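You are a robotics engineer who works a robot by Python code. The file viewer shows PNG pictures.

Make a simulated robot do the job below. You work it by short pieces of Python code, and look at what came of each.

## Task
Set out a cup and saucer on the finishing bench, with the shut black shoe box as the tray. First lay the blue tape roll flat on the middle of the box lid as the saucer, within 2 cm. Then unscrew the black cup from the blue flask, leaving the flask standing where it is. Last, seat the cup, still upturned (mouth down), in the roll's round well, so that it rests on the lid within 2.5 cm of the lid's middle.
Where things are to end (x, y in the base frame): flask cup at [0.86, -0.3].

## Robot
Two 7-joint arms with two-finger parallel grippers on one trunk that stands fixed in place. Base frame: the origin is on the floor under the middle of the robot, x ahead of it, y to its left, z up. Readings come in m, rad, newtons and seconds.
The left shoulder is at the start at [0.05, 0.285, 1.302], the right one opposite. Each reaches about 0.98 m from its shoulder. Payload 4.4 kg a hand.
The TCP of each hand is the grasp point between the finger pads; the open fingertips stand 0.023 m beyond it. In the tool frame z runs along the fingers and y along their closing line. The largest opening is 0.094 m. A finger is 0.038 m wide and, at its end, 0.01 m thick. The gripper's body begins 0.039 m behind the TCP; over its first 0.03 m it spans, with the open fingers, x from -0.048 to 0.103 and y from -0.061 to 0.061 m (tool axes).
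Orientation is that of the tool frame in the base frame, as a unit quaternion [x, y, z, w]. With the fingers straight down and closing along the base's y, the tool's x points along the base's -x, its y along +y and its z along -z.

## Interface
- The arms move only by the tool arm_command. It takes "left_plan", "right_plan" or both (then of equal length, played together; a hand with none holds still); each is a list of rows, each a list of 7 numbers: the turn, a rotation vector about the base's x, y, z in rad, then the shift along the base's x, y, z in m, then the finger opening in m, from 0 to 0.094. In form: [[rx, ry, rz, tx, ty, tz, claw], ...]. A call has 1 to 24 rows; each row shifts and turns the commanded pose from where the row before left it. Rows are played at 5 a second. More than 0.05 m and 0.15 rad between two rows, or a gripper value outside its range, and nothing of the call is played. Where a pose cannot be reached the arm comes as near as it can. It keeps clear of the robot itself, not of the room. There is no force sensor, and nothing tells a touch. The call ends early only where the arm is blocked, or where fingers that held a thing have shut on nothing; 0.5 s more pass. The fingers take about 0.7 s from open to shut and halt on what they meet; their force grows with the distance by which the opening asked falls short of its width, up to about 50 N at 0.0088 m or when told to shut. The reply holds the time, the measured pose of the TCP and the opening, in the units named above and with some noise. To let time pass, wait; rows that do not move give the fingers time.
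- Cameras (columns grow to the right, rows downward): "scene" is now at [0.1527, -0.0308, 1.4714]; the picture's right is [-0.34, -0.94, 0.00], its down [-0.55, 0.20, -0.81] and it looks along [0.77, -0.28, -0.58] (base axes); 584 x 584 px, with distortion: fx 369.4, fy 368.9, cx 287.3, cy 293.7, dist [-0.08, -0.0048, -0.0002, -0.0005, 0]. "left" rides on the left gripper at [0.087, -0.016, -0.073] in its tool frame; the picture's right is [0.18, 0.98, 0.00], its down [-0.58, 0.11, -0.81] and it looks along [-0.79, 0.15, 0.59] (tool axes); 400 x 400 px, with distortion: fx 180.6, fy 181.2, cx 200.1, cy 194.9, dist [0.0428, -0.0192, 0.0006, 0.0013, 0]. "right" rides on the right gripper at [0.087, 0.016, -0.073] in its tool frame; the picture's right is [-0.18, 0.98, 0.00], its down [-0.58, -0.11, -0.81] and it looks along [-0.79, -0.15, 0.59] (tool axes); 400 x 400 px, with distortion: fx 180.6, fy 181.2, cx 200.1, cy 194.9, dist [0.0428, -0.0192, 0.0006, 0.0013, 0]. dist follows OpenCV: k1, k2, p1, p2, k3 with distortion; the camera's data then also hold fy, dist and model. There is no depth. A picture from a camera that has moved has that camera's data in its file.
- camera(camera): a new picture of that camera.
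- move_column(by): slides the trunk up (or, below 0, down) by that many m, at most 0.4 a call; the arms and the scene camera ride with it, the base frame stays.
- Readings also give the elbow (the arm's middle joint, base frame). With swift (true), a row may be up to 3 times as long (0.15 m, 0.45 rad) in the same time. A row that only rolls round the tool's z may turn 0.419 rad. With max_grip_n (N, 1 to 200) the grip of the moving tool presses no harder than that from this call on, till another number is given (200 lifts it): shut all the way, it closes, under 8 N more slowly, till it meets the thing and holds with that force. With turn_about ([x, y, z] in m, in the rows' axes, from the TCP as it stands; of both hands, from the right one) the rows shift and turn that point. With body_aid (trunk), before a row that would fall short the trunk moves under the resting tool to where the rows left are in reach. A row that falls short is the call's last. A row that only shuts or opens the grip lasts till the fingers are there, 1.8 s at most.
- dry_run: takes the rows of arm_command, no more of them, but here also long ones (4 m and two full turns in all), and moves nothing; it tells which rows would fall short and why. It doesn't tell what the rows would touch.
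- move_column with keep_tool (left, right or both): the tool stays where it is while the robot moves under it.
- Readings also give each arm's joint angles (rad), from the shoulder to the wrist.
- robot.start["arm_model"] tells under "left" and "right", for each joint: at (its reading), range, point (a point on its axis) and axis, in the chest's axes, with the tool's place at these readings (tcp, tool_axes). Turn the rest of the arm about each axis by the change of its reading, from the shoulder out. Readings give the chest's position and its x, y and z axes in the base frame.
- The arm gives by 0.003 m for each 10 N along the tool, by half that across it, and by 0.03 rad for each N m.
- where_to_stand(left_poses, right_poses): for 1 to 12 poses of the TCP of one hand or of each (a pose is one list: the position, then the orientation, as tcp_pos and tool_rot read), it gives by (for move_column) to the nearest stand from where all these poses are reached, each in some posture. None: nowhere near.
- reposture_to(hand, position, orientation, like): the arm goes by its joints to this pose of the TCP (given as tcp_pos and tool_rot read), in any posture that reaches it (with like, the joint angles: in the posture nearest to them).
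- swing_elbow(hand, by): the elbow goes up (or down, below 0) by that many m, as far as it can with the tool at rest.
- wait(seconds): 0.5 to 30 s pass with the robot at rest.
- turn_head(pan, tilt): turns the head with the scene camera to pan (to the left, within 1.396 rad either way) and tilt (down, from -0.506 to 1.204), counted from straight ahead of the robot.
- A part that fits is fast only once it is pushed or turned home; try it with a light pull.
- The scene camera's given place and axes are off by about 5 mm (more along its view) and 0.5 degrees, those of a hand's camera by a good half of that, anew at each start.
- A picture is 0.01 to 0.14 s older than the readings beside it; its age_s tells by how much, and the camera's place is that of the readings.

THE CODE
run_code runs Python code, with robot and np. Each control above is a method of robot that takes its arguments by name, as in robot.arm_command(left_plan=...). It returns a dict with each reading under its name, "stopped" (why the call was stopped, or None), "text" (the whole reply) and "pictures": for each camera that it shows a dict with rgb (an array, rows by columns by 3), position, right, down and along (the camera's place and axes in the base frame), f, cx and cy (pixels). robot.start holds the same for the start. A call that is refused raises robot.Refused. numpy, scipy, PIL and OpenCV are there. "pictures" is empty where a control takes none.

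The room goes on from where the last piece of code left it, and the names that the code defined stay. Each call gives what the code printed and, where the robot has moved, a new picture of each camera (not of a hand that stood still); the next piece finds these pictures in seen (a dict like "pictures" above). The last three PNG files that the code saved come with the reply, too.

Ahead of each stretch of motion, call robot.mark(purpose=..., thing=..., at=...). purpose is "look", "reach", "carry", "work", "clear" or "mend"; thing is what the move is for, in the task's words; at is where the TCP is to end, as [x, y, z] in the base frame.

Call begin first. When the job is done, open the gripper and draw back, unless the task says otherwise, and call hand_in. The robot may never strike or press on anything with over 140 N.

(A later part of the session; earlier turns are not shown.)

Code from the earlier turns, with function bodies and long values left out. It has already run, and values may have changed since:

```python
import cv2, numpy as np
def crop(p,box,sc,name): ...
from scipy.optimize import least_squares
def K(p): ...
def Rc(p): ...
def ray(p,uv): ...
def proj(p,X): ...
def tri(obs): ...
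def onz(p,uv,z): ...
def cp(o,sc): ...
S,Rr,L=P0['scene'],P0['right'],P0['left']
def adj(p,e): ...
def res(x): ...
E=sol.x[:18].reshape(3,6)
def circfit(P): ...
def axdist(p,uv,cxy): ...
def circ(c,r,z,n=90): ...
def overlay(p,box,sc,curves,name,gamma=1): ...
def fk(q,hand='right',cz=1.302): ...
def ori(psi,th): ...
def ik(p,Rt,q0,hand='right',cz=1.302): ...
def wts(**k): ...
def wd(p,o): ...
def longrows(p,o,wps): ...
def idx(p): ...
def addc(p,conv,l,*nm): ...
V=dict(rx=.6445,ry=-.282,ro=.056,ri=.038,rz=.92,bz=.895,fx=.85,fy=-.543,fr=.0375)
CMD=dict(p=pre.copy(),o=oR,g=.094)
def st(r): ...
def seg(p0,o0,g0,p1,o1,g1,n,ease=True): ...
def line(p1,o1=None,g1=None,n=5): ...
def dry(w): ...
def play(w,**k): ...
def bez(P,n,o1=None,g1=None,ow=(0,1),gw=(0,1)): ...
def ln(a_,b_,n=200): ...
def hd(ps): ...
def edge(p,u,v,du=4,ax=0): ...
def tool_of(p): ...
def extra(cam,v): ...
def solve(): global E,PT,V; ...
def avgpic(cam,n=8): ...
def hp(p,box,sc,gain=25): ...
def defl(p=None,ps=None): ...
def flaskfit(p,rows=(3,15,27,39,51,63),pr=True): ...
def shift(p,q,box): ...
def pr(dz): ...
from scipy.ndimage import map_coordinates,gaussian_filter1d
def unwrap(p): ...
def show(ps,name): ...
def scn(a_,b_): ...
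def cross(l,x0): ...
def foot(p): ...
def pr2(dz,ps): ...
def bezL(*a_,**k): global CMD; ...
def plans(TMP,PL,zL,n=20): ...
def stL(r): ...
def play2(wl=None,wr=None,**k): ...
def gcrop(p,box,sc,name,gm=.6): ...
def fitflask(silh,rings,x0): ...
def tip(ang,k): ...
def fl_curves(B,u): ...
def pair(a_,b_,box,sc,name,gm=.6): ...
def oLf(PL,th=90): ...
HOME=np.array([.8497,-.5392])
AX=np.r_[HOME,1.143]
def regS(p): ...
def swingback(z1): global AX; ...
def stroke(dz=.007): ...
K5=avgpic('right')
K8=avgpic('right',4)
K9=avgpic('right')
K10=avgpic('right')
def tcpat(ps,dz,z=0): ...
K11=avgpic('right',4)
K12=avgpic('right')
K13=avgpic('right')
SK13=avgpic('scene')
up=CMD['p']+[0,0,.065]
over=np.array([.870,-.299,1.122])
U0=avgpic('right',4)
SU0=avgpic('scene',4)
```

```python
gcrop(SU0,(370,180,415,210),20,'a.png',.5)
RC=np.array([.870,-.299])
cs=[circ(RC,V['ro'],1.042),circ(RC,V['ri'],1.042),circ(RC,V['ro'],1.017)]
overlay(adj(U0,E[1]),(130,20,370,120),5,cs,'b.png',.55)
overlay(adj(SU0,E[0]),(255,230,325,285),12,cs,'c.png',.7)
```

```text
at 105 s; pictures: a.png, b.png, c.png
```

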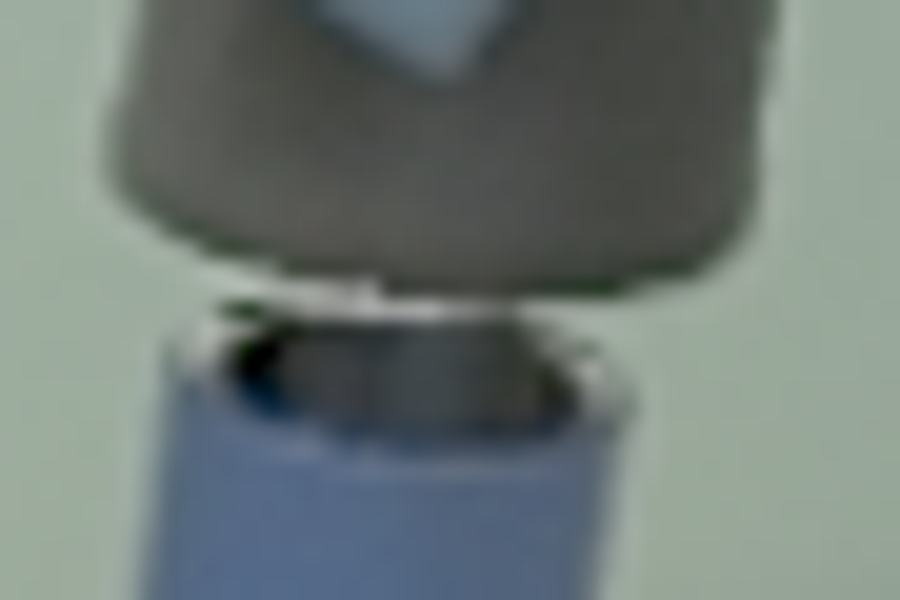

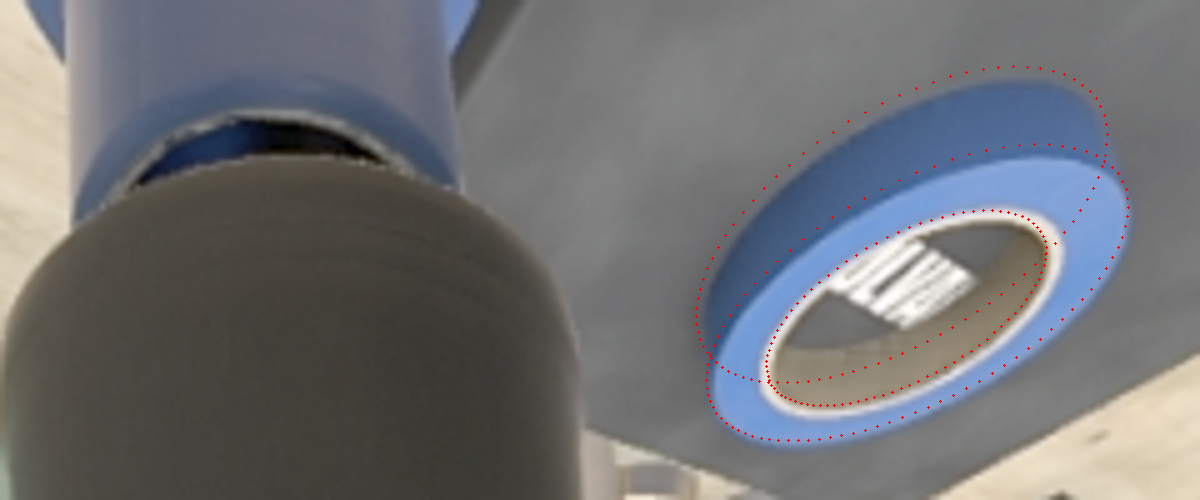

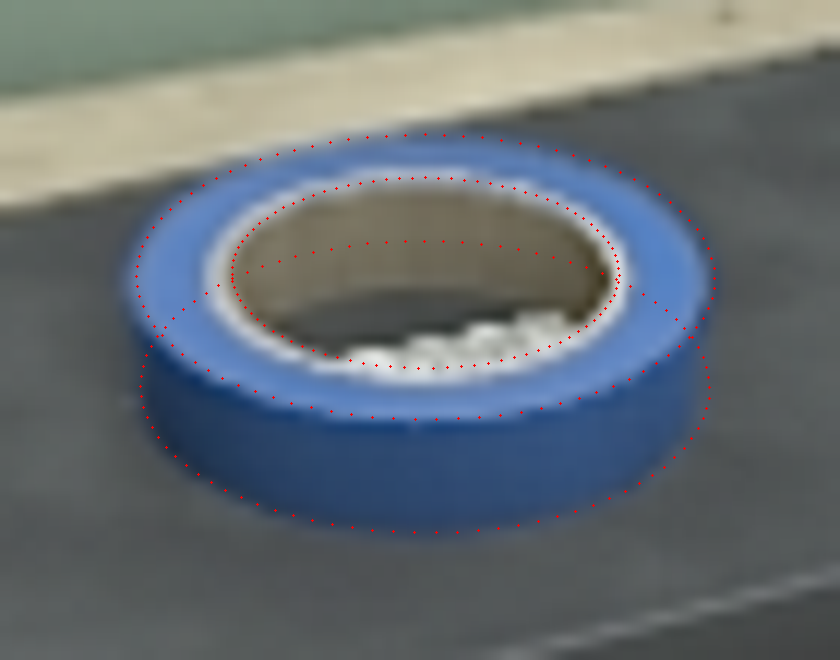

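```python
over=np.array([.871,-.2962,1.111]);p0=CMD['p']
w=bez([p0,p0+[0,.03,.014],[.865,-.36,1.235],over+[0,0,.07],over],12)
robot.mark(purpose='carry',thing='black cup',at=[.871,-.296,1.073])
r=play(w)
U1=avgpic('right',8);SU1=avgpic('scene',8);pt,Rt=defl(U1)
RC=np.array([.871,-.296])
cs=[circ(RC,V['ro'],1.042),circ(RC,V['ri'],1.042),circ(pt[:2],.0368,pt[2]-.057)]
overlay(adj(U1,E[1]),(80,0,300,130),6,cs,'b.png',.55)
overlay(adj(SU1,E[0]),(255,205,325,285),12,cs,'c.png',.7)
```

```text
t 107.7 stop None tcp [0.8716, -0.2961, 1.1142] err mm [0.6 0.1 3.2] rot err [ 0.0007 -0.004  -0.0018] w 0.0725 q [1.381, 0.433, -1.201, 0.784, 1.429, -1.248, -0.452] chest 1.3026
tool [ 0.8709 -0.2967  1.1126] d base mm [-0.1239 -0.5047  1.5547] d tool mm [-0.2676 -0.2922 -1.5907] rot base [ 0.003  -0.0044  0.0014] rot tool [ 0.0001 -0.0053 -0.0016]
at 108 s; pictures: scene, right, b.png, c.png
```

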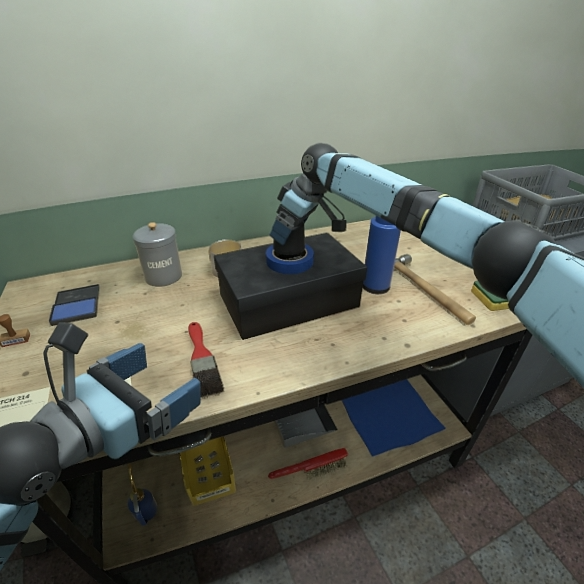

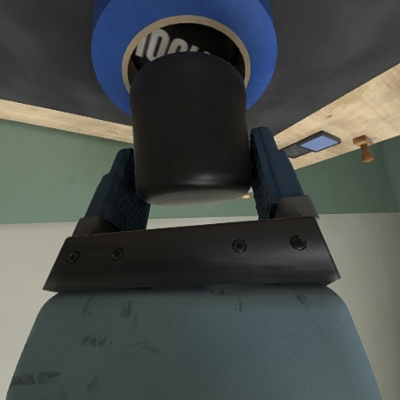

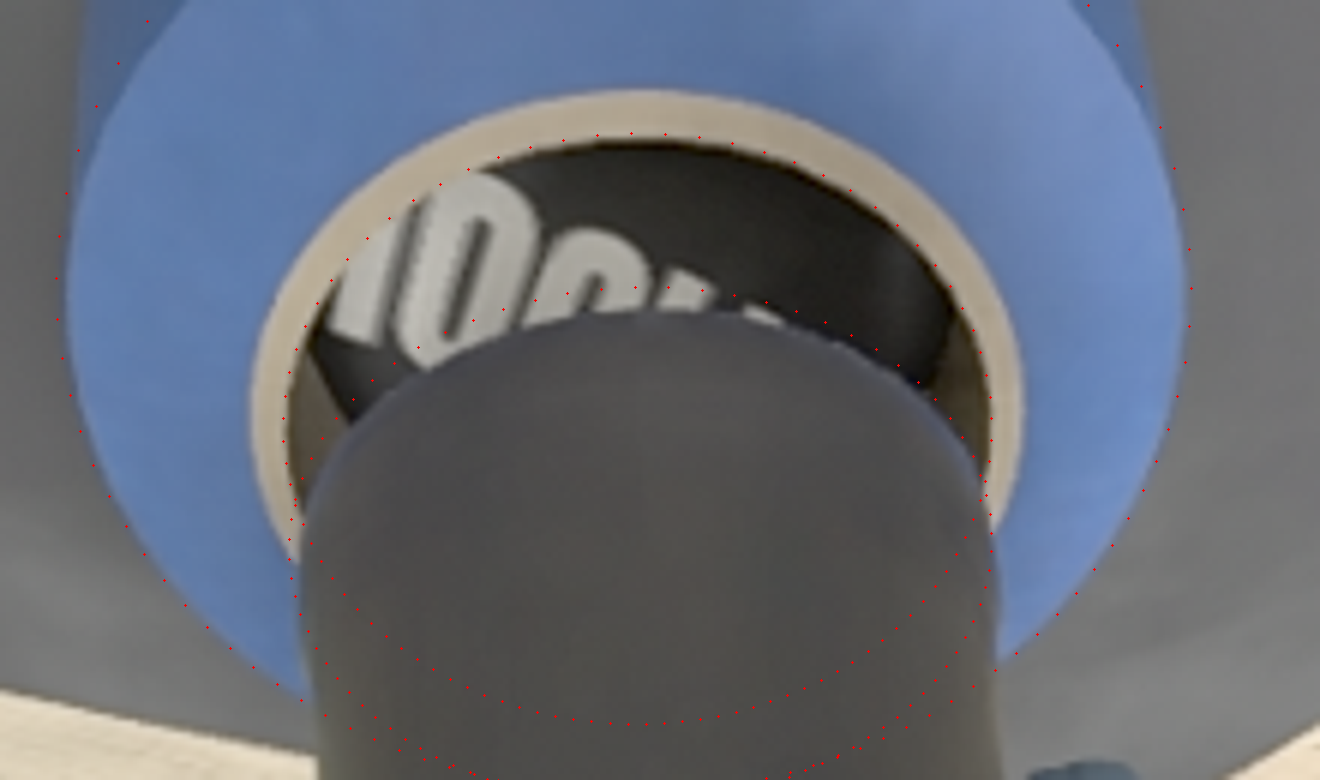

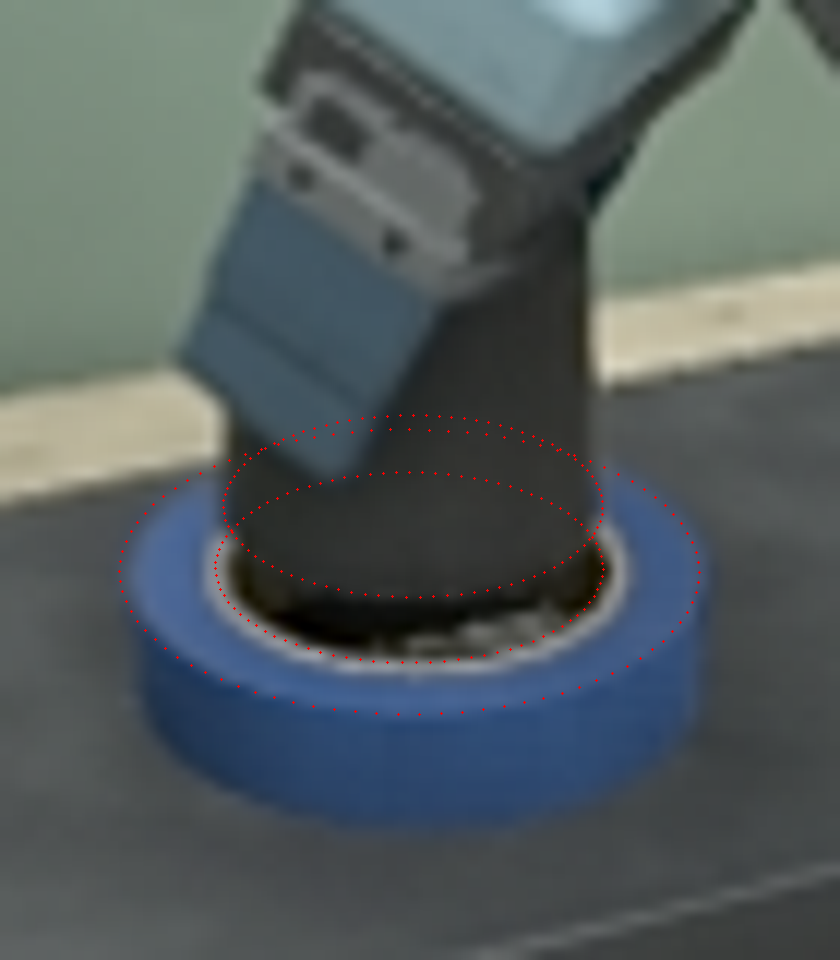

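```python
def edgepts(p,c,rad,z,angs,half=5):
    im=np.asarray(p['rgb'],float);out=[]
    for t in np.radians(angs):
        P=lambda t:np.array([c[0]+rad*np.cos(t),c[1]+rad*np.sin(t),z])
        a0,a1=proj(p,[P(t),P(t+.01)]);tn=(a1-a0)/np.linalg.norm(a1-a0);n=np.array([-tn[1],tn[0]])
        sx=np.arange(-half,half+.01,.1);Q=a0+sx[:,None]*n
        if Q.min()<1: continue
        l=np.stack([map_coordinates(im[...,k],[Q[:,1],Q[:,0]],order=3) for k in range(3)],1)
        gm=np.linalg.norm(gaussian_filter1d(l,4,axis=0,order=1),axis=1);i=np.argmax(gm)
        if 3<i<len(sx)-4: out.append(Q[i])
    return out
def fit3(p,sets,x0):
    f=least_squares(lambda x:[1e3*(np.linalg.norm(onz(p,uv,x[2])[:2]-x[:2])-rr) for l,rr in sets for uv in l],x0,loss='cauchy',f_scale=.15,x_scale=.001)
    return f.x,np.median(np.abs(f.fun))
U1a=adj(U1,E[1])
def rollfit(pa,c=RC,z=1.042):
    inn=edgepts(pa,c,.0377,z,np.arange(222-95,222+95,4),2.6);out=edgepts(pa,c,.0563,z,np.r_[np.arange(222+50,222+120,4),np.arange(222-120,222-50,4)],3)
    return fit3(pa,[(inn,.038)],[*c,z]),fit3(pa,[(inn,.038),(out,V['ro']*.038/V['ri'])],[*c,z])
print(rollfit(U1a))
U0a=dict(U1a);U0a['rgb']=K13['rgb']
rim=edgepts(U0a,pt[:2],.0368,pt[2]-.055,np.arange(222-74,222+66,3),3.5)
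U0b=dict(U1a);U0b['rgb']=U0['rgb']
rim2=edgepts(U0b,pt[:2],.0368,pt[2]-.055,np.arange(222-78,222+66,3),3.5)
rim3=edgepts(U1a,pt[:2],.0368,pt[2]-.055,np.arange(222-78,222+66,3),3.5)
for rr in(.0365,.037):
    print(rr,[fit3(U1a,[(x,rr)],[*pt[:2],pt[2]-.055]) for x in(rim,rim2,rim3)])
print(pt)
for v in(84,90,96,102,108,114,122):
    A_,B_=edge(U0,130.5,v,3),edge(U0,245.5,v,3);print(v,np.array(axdist(U1a,A_,pt[:2])),np.array(axdist(U1a,B_,pt[:2])))
```

```text
((array([ 0.8714, -0.2956,  1.0416]), np.float64(0.045889637591122606)), (array([ 0.872 , -0.2954,  1.0408]), np.float64(0.11335402322216678)))
0.0365 [(array([ 0.872 , -0.2958,  1.0552]), np.float64(0.0670514867433733)), (array([ 0.8722, -0.2957,  1.055 ]), np.float64(0.11199492611134107)), (array([ 0.8708, -0.2962,  1.0568]), np.float64(0.14034089911463266))]
0.037 [(array([ 0.8732, -0.2951,  1.0541]), np.float64(0.06793454864164467)), (array([ 0.8735, -0.2949,  1.0538]), np.float64(0.11347935507770995)), (array([ 0.872 , -0.2954,  1.0556]), np.float64(0.14164670115336328))]
[ 0.8709 -0.2967  1.1126]
84 [-0.0351  1.0498] [0.0365 1.0545]
90 [-0.0358  1.0543] [0.0364 1.0585]
96 [-0.0359  1.0584] [0.0364 1.0625]
102 [-0.036   1.0623] [0.0355 1.066 ]
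108 [-0.0358  1.0661] [0.0357 1.07  ]
114 [-0.0349  1.0696] [0.0354 1.0738]
122 [-0.0346  1.0745] [0.0353 1.0789]
at 108 s; pictures: none, as the robot has not moved
```

```python
r=play(line(CMD['p']+[0,.0003,-.020],n=4))
U2=avgpic('right',4);SU2=avgpic('scene',4);pt2,_=defl(U2)
print(rollfit(adj(U2,E[1])))
gcrop(U2,(80,10,300,150),6,'b.png',.55)
```

```text
t 108.9 stop None tcp [0.8715, -0.2967, 1.1014] err mm [ 0.5 -0.8 10.4] rot err [ 0.0006 -0.017   0.0008] w 0.0725 q [1.36, 0.435, -1.196, 0.787, 1.417, -1.22, -0.456] chest 1.3009
tool [ 0.8701 -0.2969  1.1018] d base mm [-0.8752 -1.0382 10.7565] d tool mm [ -3.3268  -0.186  -10.3172] rot base [ 0.0037 -0.018  -0.0013] rot tool [ 0.009  -0.0158 -0.0027]
((array([ 0.8713, -0.2961,  1.0435]), np.float64(0.09386051268185647)), (array([ 0.8718, -0.2958,  1.0427]), np.float64(0.12895335042336503)))
at 109 s; pictures: scene, right, b.png
```

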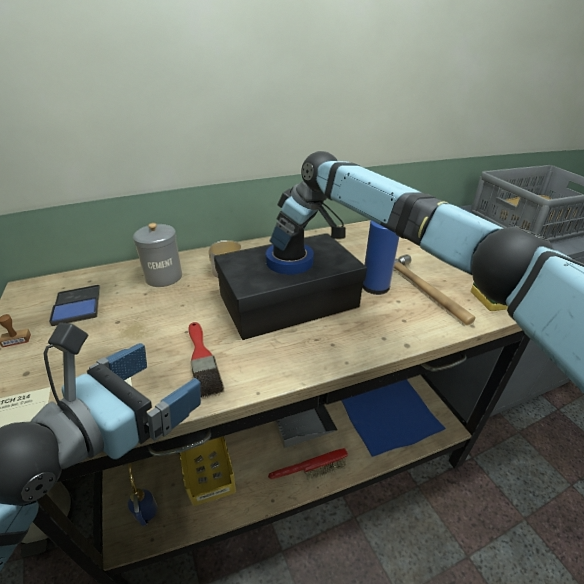

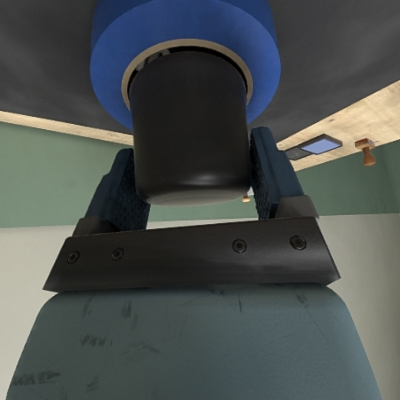

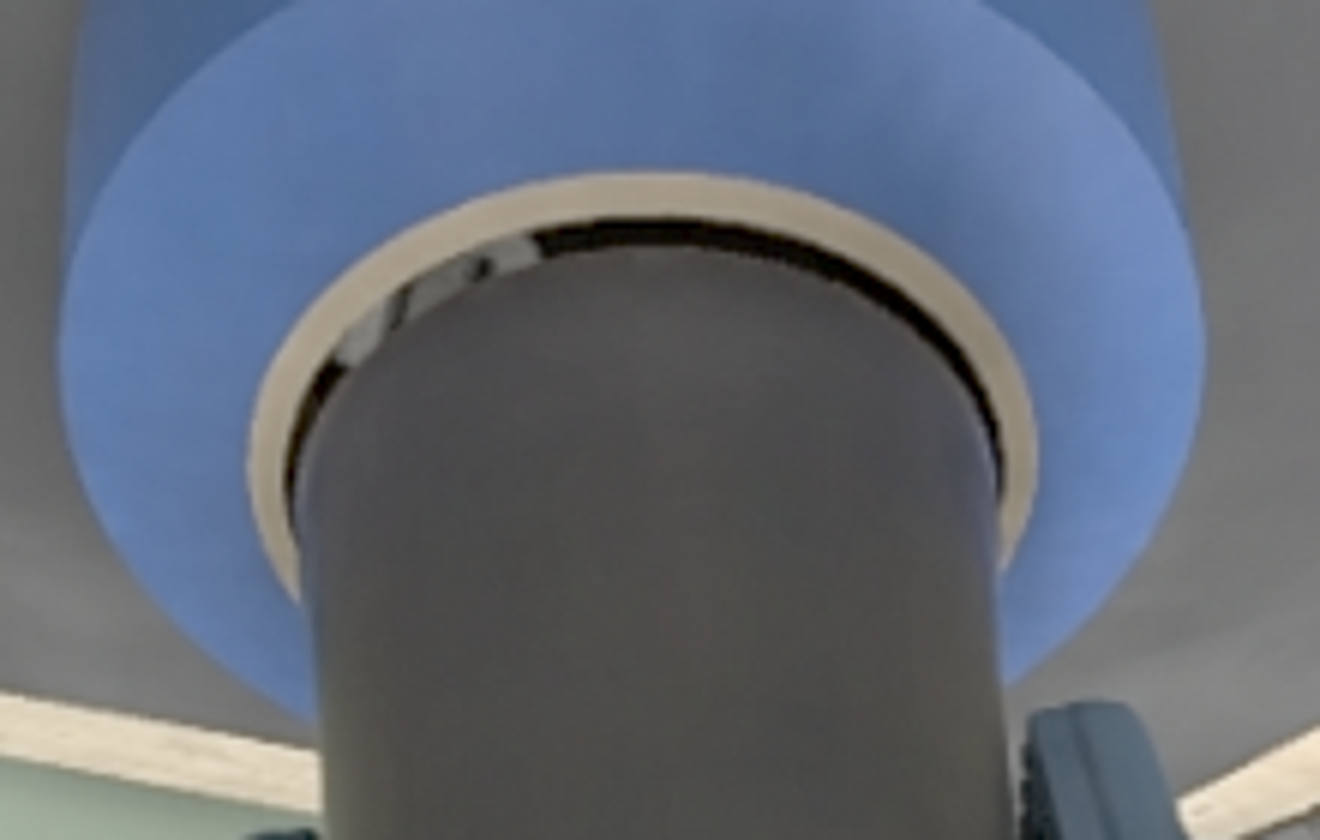

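```python
U2a=adj(U2,E[1]);(c_in,_),(c_all,_)=rollfit(U2a)
def fit2(p,l,z):
    P=np.array([onz(p,uv,z)[:2] for uv in l]);f=least_squares(lambda x:1e3*(np.linalg.norm(P-x[:2],axis=1)-x[2]),[*RC,.037],loss='cauchy',f_scale=.15,x_scale=.001);return f.x
inn=edgepts(U2a,c_in[:2],.038,c_in[2],np.arange(222-92,222+92,4),2.)
rim4=edgepts(U2a,c_in[:2]+[.001,.001],.0365,c_in[2]+.001,np.arange(222-75,222+70,3),2.3)
for z in(c_in[2],):
    print('well',fit2(U2a,inn,z))
    for dz in(0,.001): print('rim',dz,[fit2(U2a,l,z+dz) for l in(rim,rim3,rim4)])
print(shift(U1,U2,(135,170,250,208)))
pair(SU1,SU2,(258,215,322,280),11,'c.png',.6)
```

```text
well [ 0.8716 -0.2959  0.0382]
rim 0 [array([ 0.8726, -0.2956,  0.0367]), array([ 0.8732, -0.2948,  0.0375]), array([ 0.8734, -0.2946,  0.0377])]
rim 0.001 [array([ 0.8714, -0.2963,  0.0363]), array([ 0.8721, -0.2955,  0.0371]), array([ 0.8723, -0.2953,  0.0372])]
(array([-0.36,  0.21]), 0.98)
at 109 s; pictures: c.png
```

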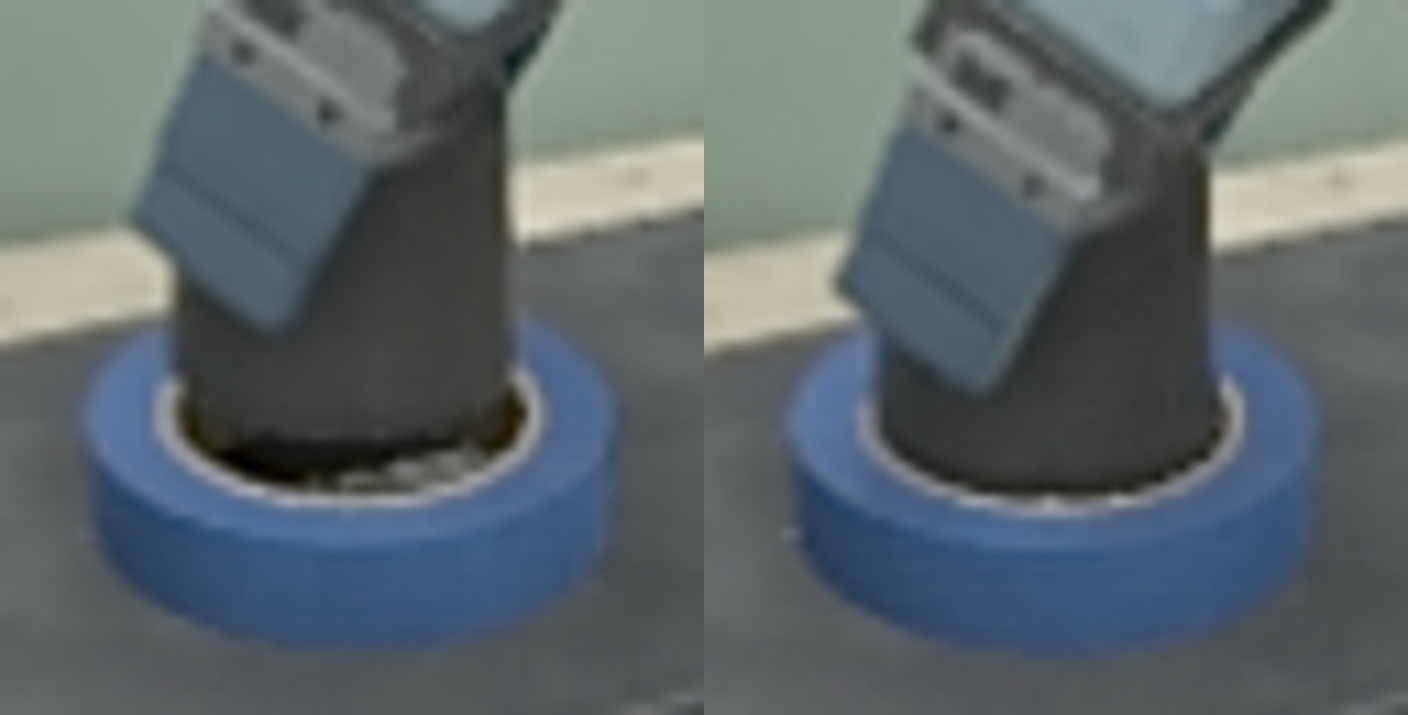

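```python
robot.mark(purpose='mend',thing='black cup',at=[.8702,-.2968,1.103])
r=play([(CMD['p']+[0,0,.008],CMD['o'],0.),(CMD['p']+[-.0013,-.0008,.0102],CMD['o'],0.)])
U3=avgpic('right',6);pt3,_=defl(U3);U3a=adj(U3,E[1]);(c_in,_),(c_all,_)=rollfit(U3a)
inn=edgepts(U3a,c_in[:2],.038,c_in[2],np.arange(222-92,222+92,4),2.)
# the cup's rim, fixed in the camera, as at contact
Xc=(np.array([.8729,-.2951,1.0438])-U2a['position'])@Rc(U2a)
for nm,pa in(('U1',U1a),('U2',U2a),('U3',U3a)):
    c_=rollfit(pa)[0][0];print(nm,'rim - well mm',(pa['position']+Rc(pa)@Xc-c_-[.0003,.0002,0])*1e3)
gcrop(U3,(80,10,300,150),6,'b.png',.55)
```

```text
t 109.7 stop None tcp [0.8696, -0.2973, 1.1038] err mm [-0.1 -0.6  2.6] rot err [ 0.     -0.0021 -0.0017] w 0.0725 q [1.365, 0.435, -1.194, 0.789, 1.419, -1.239, -0.45] chest 1.3012
tool [ 0.8699 -0.2967  1.1047] d base mm [0.2389 0.0119 3.4855] d tool mm [-1.6412 -0.1511 -3.0806] rot base [ 0.0011 -0.0049 -0.001 ] rot tool [ 0.0027 -0.0044 -0.0001]
U1 rim - well mm [ 1.1365  0.5267 12.9173]
U2 rim - well mm [1.3401 0.8278 0.3092]
U3 rim - well mm [1.0502 0.9302 4.3671]
at 110 s; pictures: scene, b.png
```

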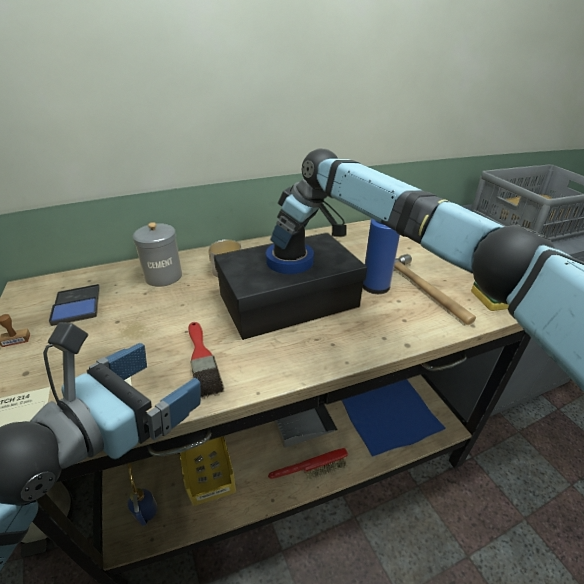

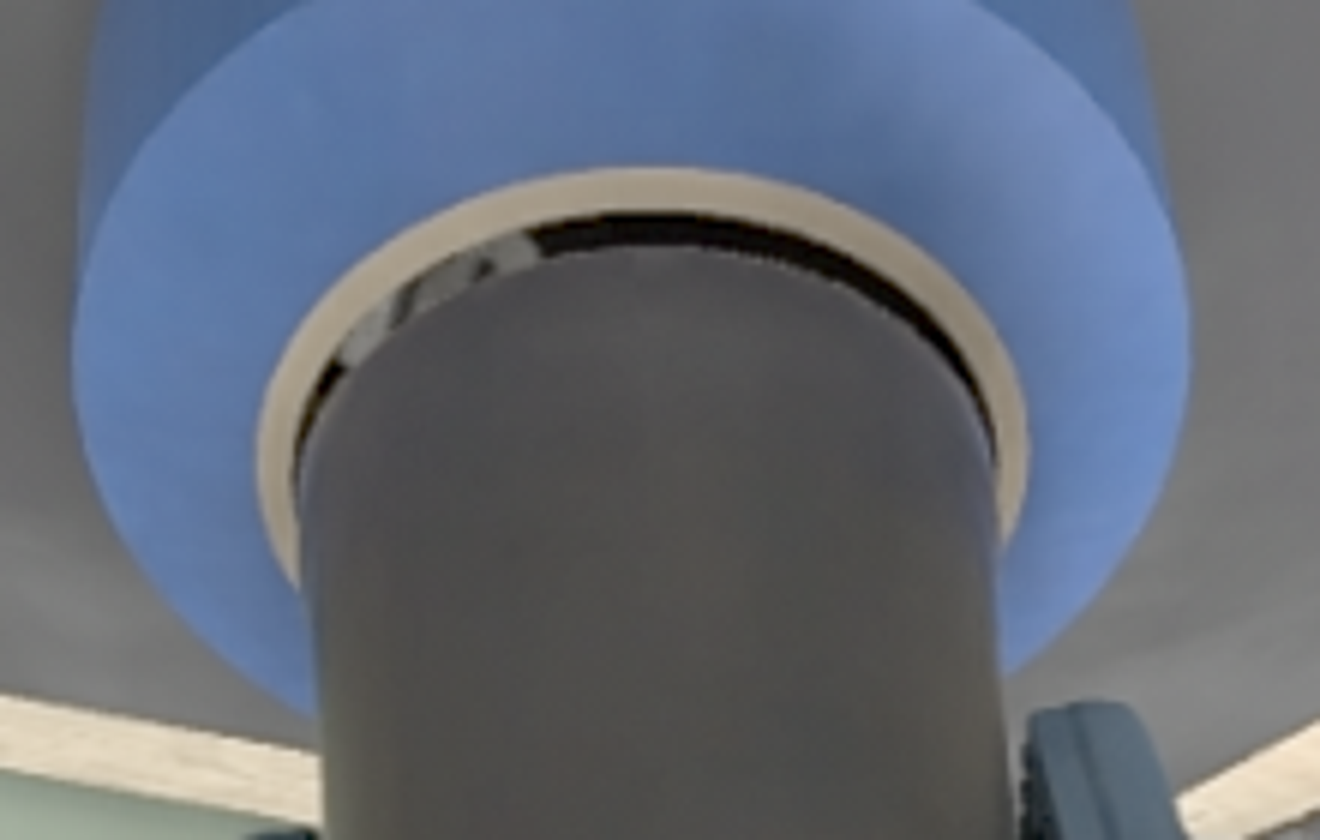

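```python
for nm,pa in(('U1',U1a),('U2',U2a),('U3',U3a)):
    c_=rollfit(pa)[1][0];print(nm,'rim - well mm',(pa['position']+Rc(pa)@Xc-c_)*1e3)
robot.mark(purpose='carry',thing='black cup',at=[.870,-.297,1.076])
r=play(line(CMD['p']+[-.0001,-.0001,-.007],n=2))
U4=avgpic('right',6);pt4,_=defl(U4);U4a=adj(U4,E[1])
c_=rollfit(U4a)[1][0];print('rim - well mm',(U4a['position']+Rc(U4a)@Xc-c_)*1e3)
gcrop(U4,(80,10,300,150),6,'b.png',.55)
```

```text
U1 rim - well mm [ 0.8559  0.4917 13.7935]
U2 rim - well mm [1.0624 0.7616 1.0991]
U3 rim - well mm [1.8037 1.6939 3.3646]
t 110.5 stop None tcp [0.8705, -0.2975, 1.0968] err mm [ 0.9 -0.7  2.6] rot err [-0.0008  0.0001 -0.0022] w 0.0725 q [1.356, 0.431, -1.192, 0.782, 1.417, -1.232, -0.456] chest 1.3013
tool [ 0.8704 -0.2969  1.0973] d base mm [ 0.805  -0.1031  3.143 ] d tool mm [-1.808  -0.6153 -2.6249] rot base [ 0.002  -0.005  -0.0005] rot tool [ 0.0019 -0.005  -0.0004]
rim - well mm [-0.089   0.804  -2.9881]
at 110 s; pictures: scene, right, b.png
```

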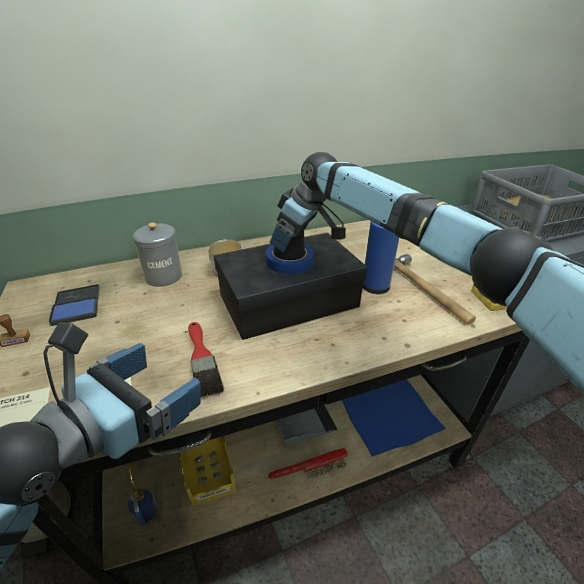

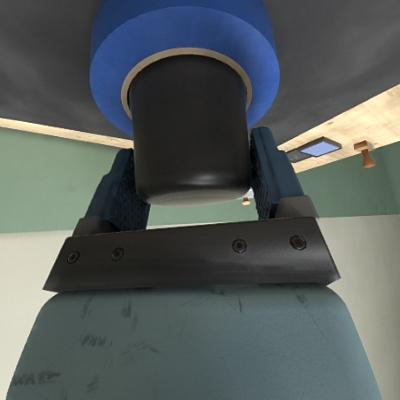

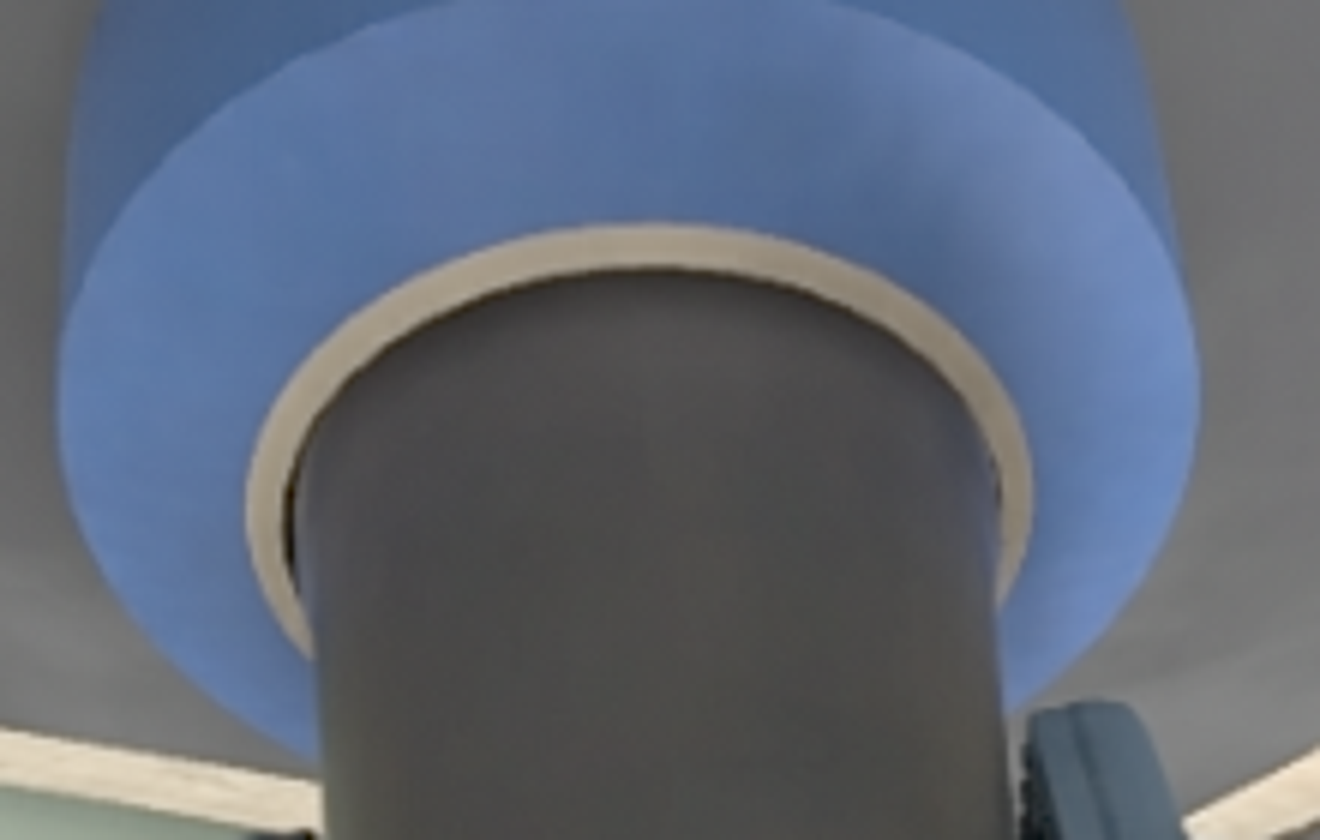

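```python
r=play(line(CMD['p']+[.0002,-.0002,-.021],n=4))
U5=avgpic('right',6);pt5,_=defl(U5);SU5=avgpic('scene',4)
gcrop(U5,(70,40,310,220),5,'b.png',.55);gcrop(SU5,(258,215,322,280),11,'c.png',.6)
```

```text
t 111.5 stop None tcp [0.8718, -0.2963, 1.0756] err mm [2.  0.7 2.4] rot err [-0.0011 -0.0047 -0.0022] w 0.0725 q [1.332, 0.426, -1.189, 0.77, 1.408, -1.208, -0.468] chest 1.3013
tool [ 0.8704 -0.2959  1.0764] d base mm [0.6324 1.1314 3.1713] d tool mm [-2.4523  0.4176 -2.3556] rot base [ 0.0002 -0.0043  0.0005] rot tool [ 0.0022 -0.0034 -0.0016]
at 112 s; pictures: scene, right, b.png, c.png
```

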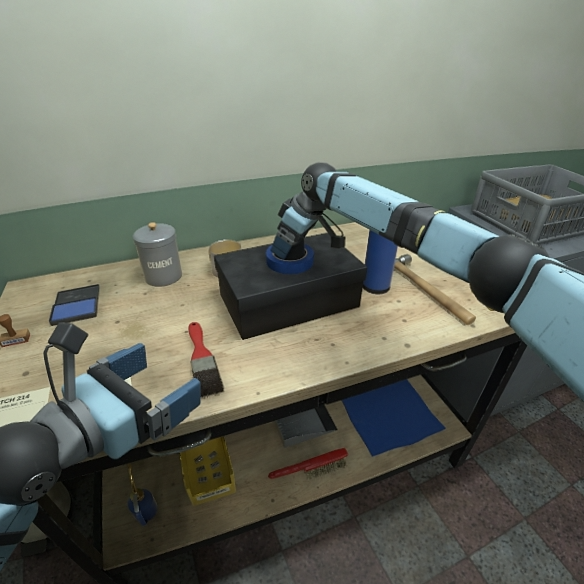

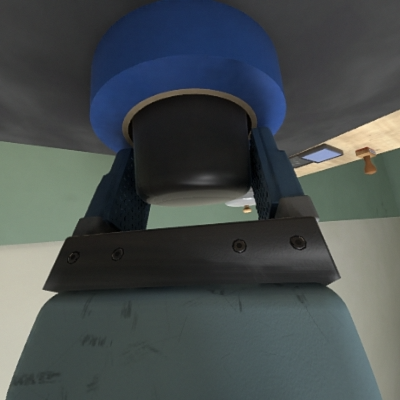

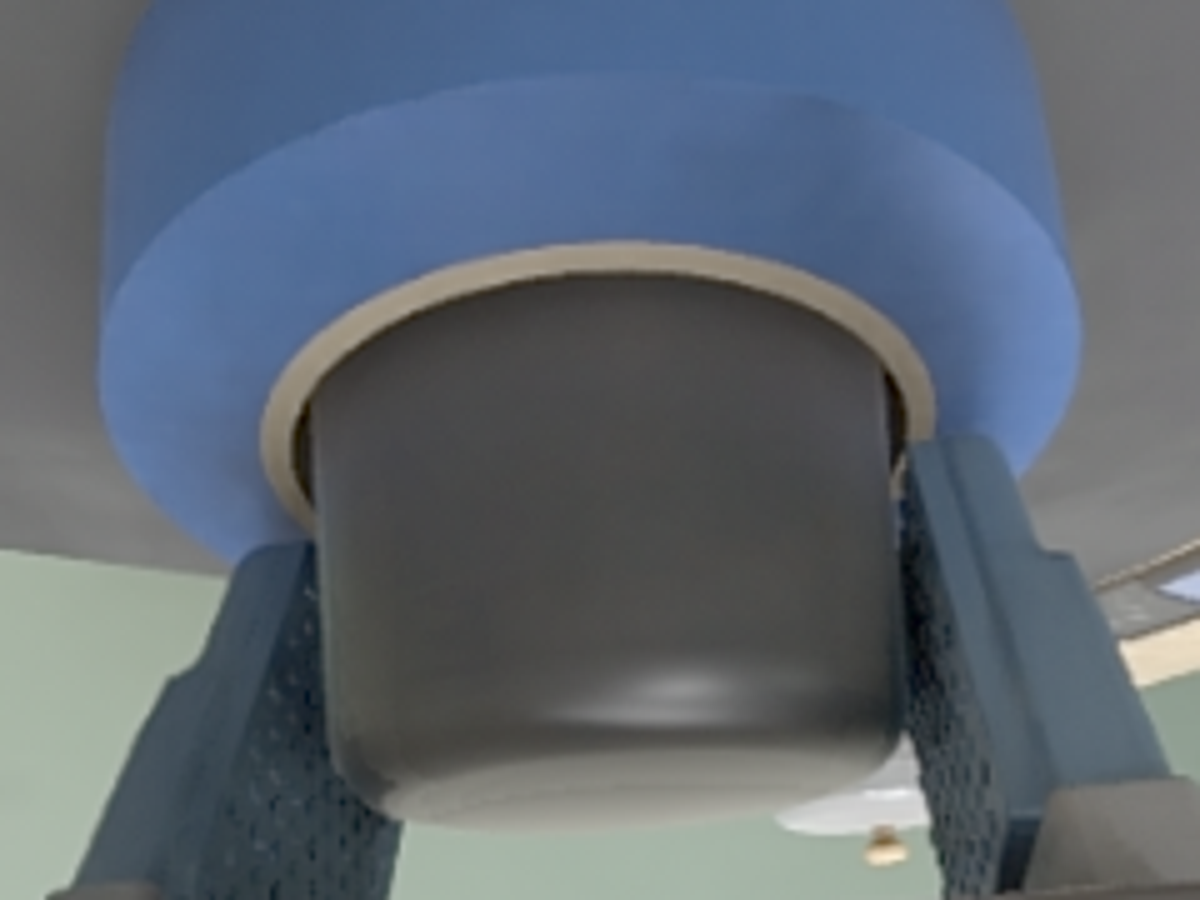

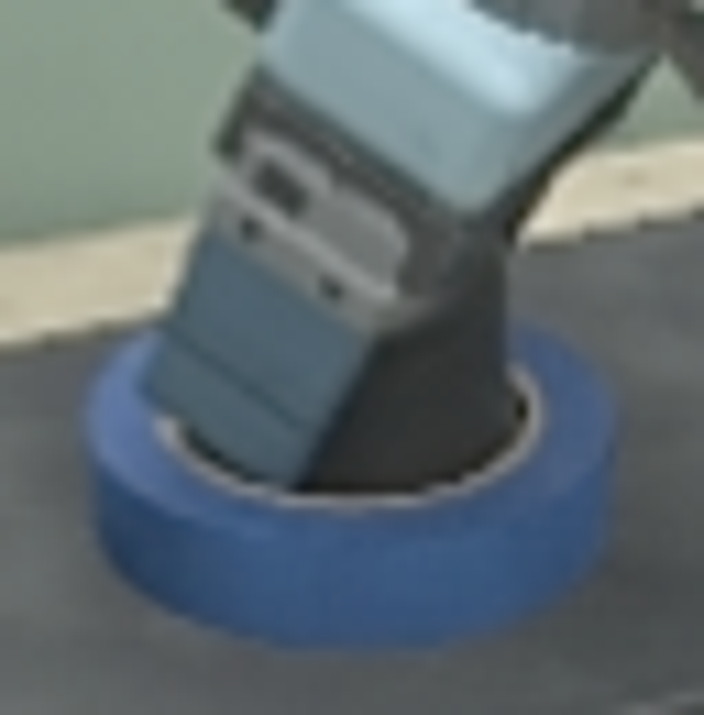

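```python
r=play(line(CMD['p']+[0,0,-.002],n=1))
U6=avgpic('right',4);defl(U6);print(shift(U5,U6,(135,82,250,105)))
```

```text
t 111.9 stop None tcp [0.8716, -0.2961, 1.0755] err mm [1.8 0.9 4.3] rot err [ 0.0021 -0.0076 -0.0021] w 0.0725 q [1.33, 0.424, -1.187, 0.77, 1.408, -1.206, -0.469] chest 1.3014
tool [ 0.8703 -0.2957  1.0763] d base mm [0.4758 1.3314 5.1186] d tool mm [-3.291   0.6711 -4.1131] rot base [ 0.0003 -0.0058  0.0005] rot tool [ 0.0031 -0.0045 -0.002 ]
(array([-0.68,  0.36]), 0.998)
at 112 s; pictures: scene
```

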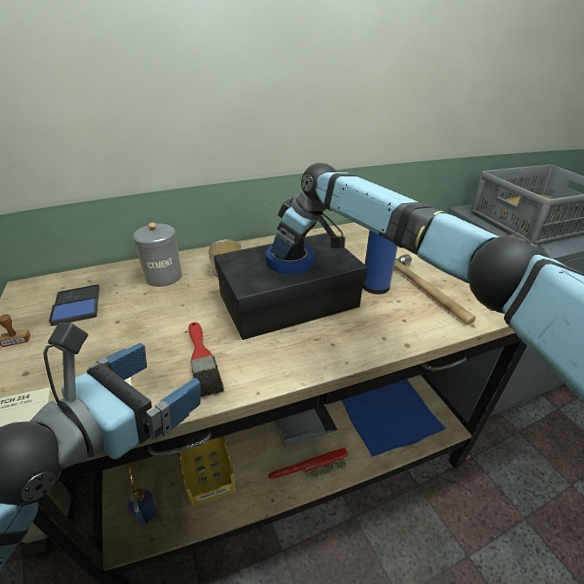

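```python
p0=CMD['p'];end=np.array([.72,-.39,1.25]);CMD['g']=.094
w=[(p0,CMD['o'],.094)]+bez([p0,p0+[-.003,-.003,.075],end+[.07,.045,-.04],end],10)
robot.mark(purpose='clear',thing='black cup',at=end.tolist())
r=play(w)
F_S=avgpic('scene',6);F_R=avgpic('right',4);FSa=adj(F_S,E[0])
c_=np.array([.8716,-.2957])
cs=[circ(c_,V['ro'],1.042),circ(c_,V['ro'],1.017),circ(c_,.034,1.017+.059)]
overlay(FSa,(205,185,420,345),6,cs+[circ(HOME,.0365,.8985)],'a.png',.7)
overlay(adj(F_R,E[1]),(100,0,260,130),6,cs,'b.png',.7)
print(foot(S),foot(F_S))
A_=regS(F_S);B_=regS(S)
for nm,bx in dict(hammer=(410,265,480,330),sponge=(468,275,518,315),tin=(130,220,185,290),brush=(182,318,215,372),glass=(204,236,240,252)).items(): print(nm,shift(B_,A_,bx))
```

```text
t 115.0 stop None tcp [0.7216, -0.3897, 1.2539] err mm [1.6 0.3 3.9] rot err [ 0.0039 -0.0002 -0.0034] w 0.0935 q [1.44, 0.888, -1.126, 1.429, 1.536, -1.471, -0.22] chest 1.3012
[389.866  294.519  399.6841 368.5167] [389.9239 294.0597 399.5511 368.5025]
hammer (array([-0.1 ,  0.13]), 0.931)
sponge (array([-0.15, -0.17]), 0.992)
tin (array([-0.06,  0.01]), 0.996)
brush (array([-0.05, -0.07]), 0.997)
glass (array([-0.03, -0.26]), 0.909)
at 115 s; pictures: scene, right, a.png, b.png
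```

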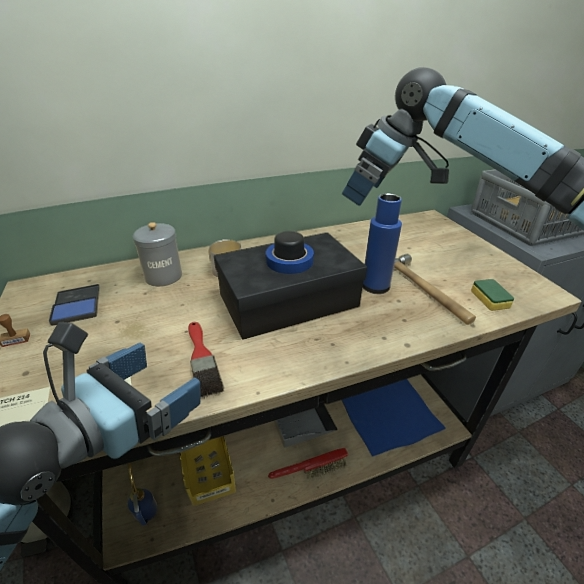

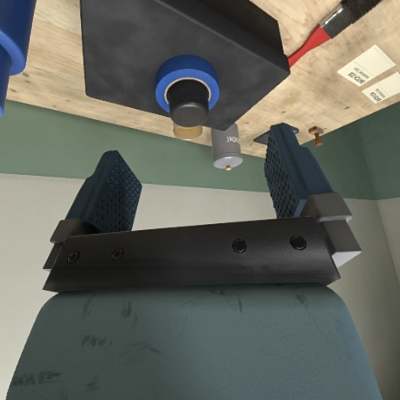

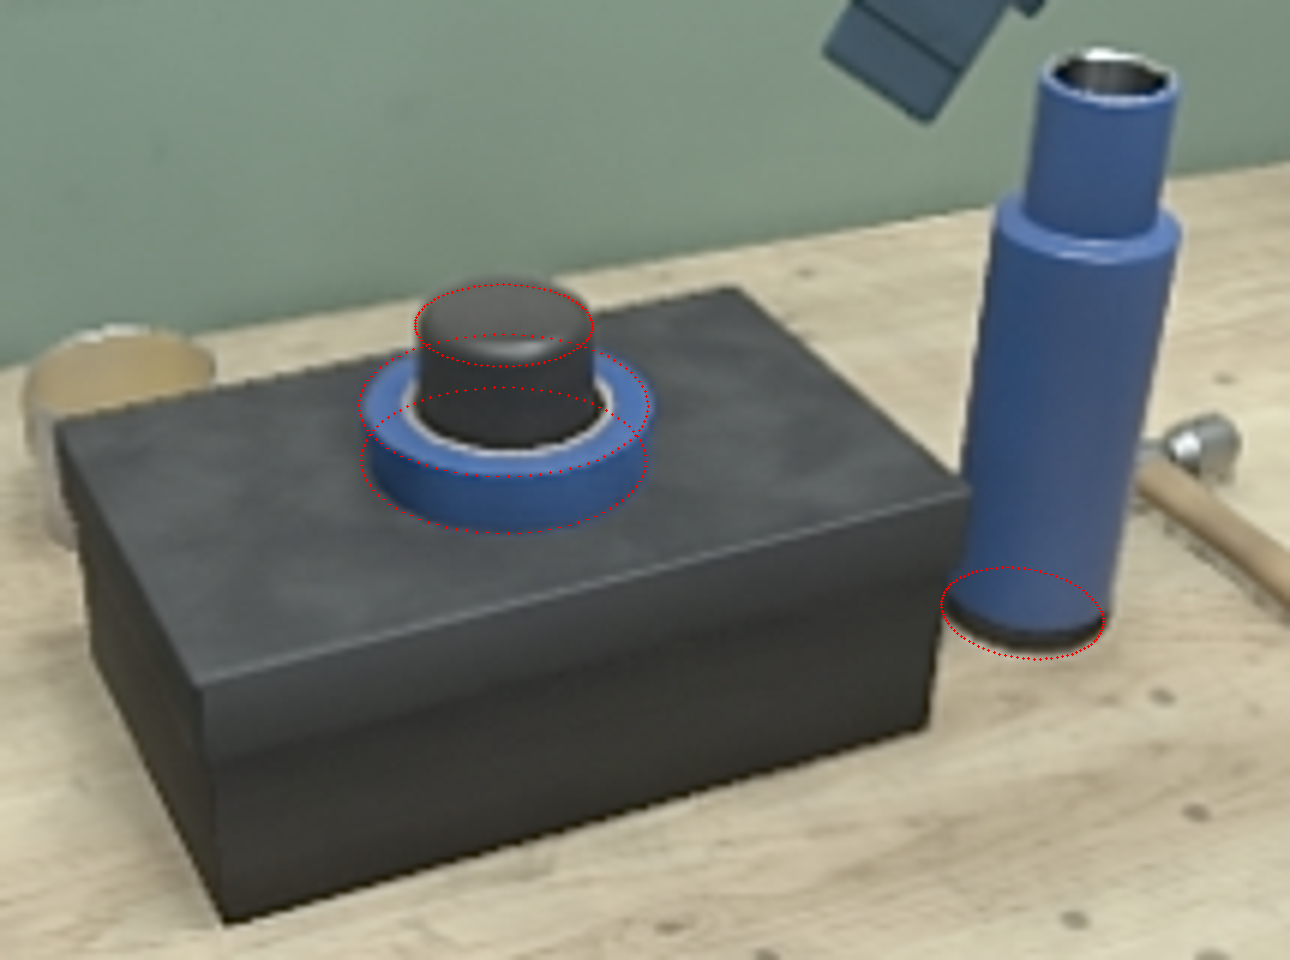

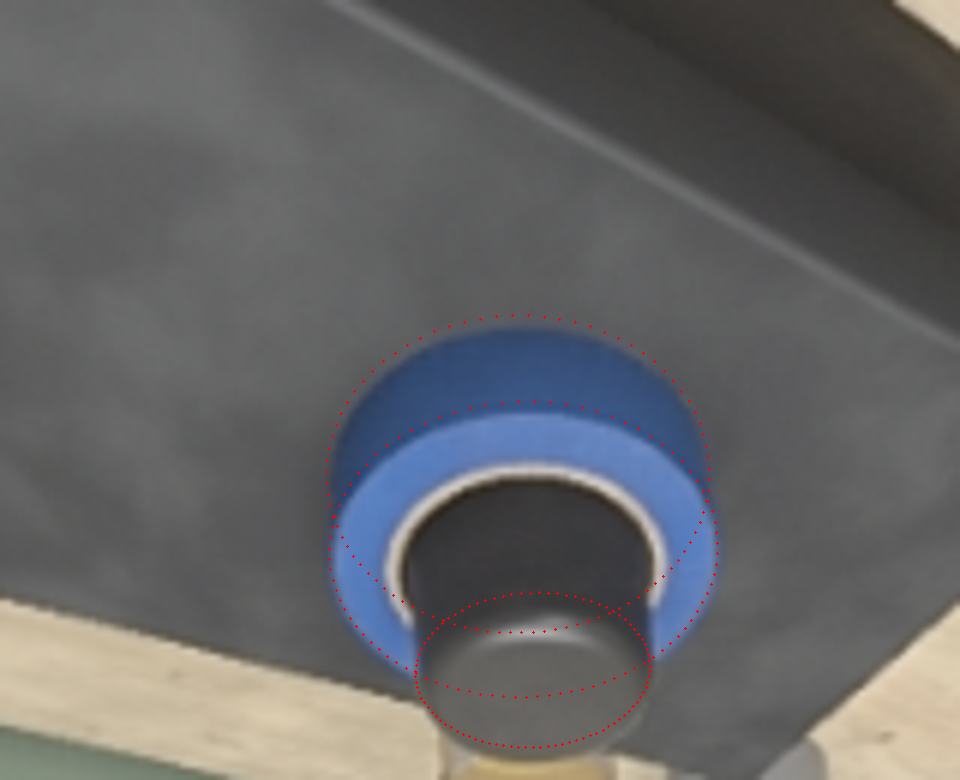

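```python
z6=cp((205,185),6)
cn=np.array([onz(FSa,z6(*x),1.016) for x in[(201,686),(56,424),(735,288),(969,490)]]);mid=cn.mean(0)
rc=circfit([onz(FSa,z6(*x),1.042) for x in[(361,405),(390,362),(625,362),(655,405),(610,455),(510,474),(400,450)]])[0]
print(mid,rc,np.linalg.norm(mid[:2]-rc[:2]),np.linalg.norm(rc[:2]-[.86,-.3]),np.degrees(np.arctan2(*(cn[3]-cn[0])[:2]*[1,-1])))
```

```text
[ 0.8726 -0.2963  1.016 ] [ 0.8725 -0.2981  0.0571] 0.0017697880810253843 0.012599817162684542 4.261948389302345
at 115 s; pictures: none, as the robot has not moved
```

Request:
hand_in()

```text
Handed in.
```

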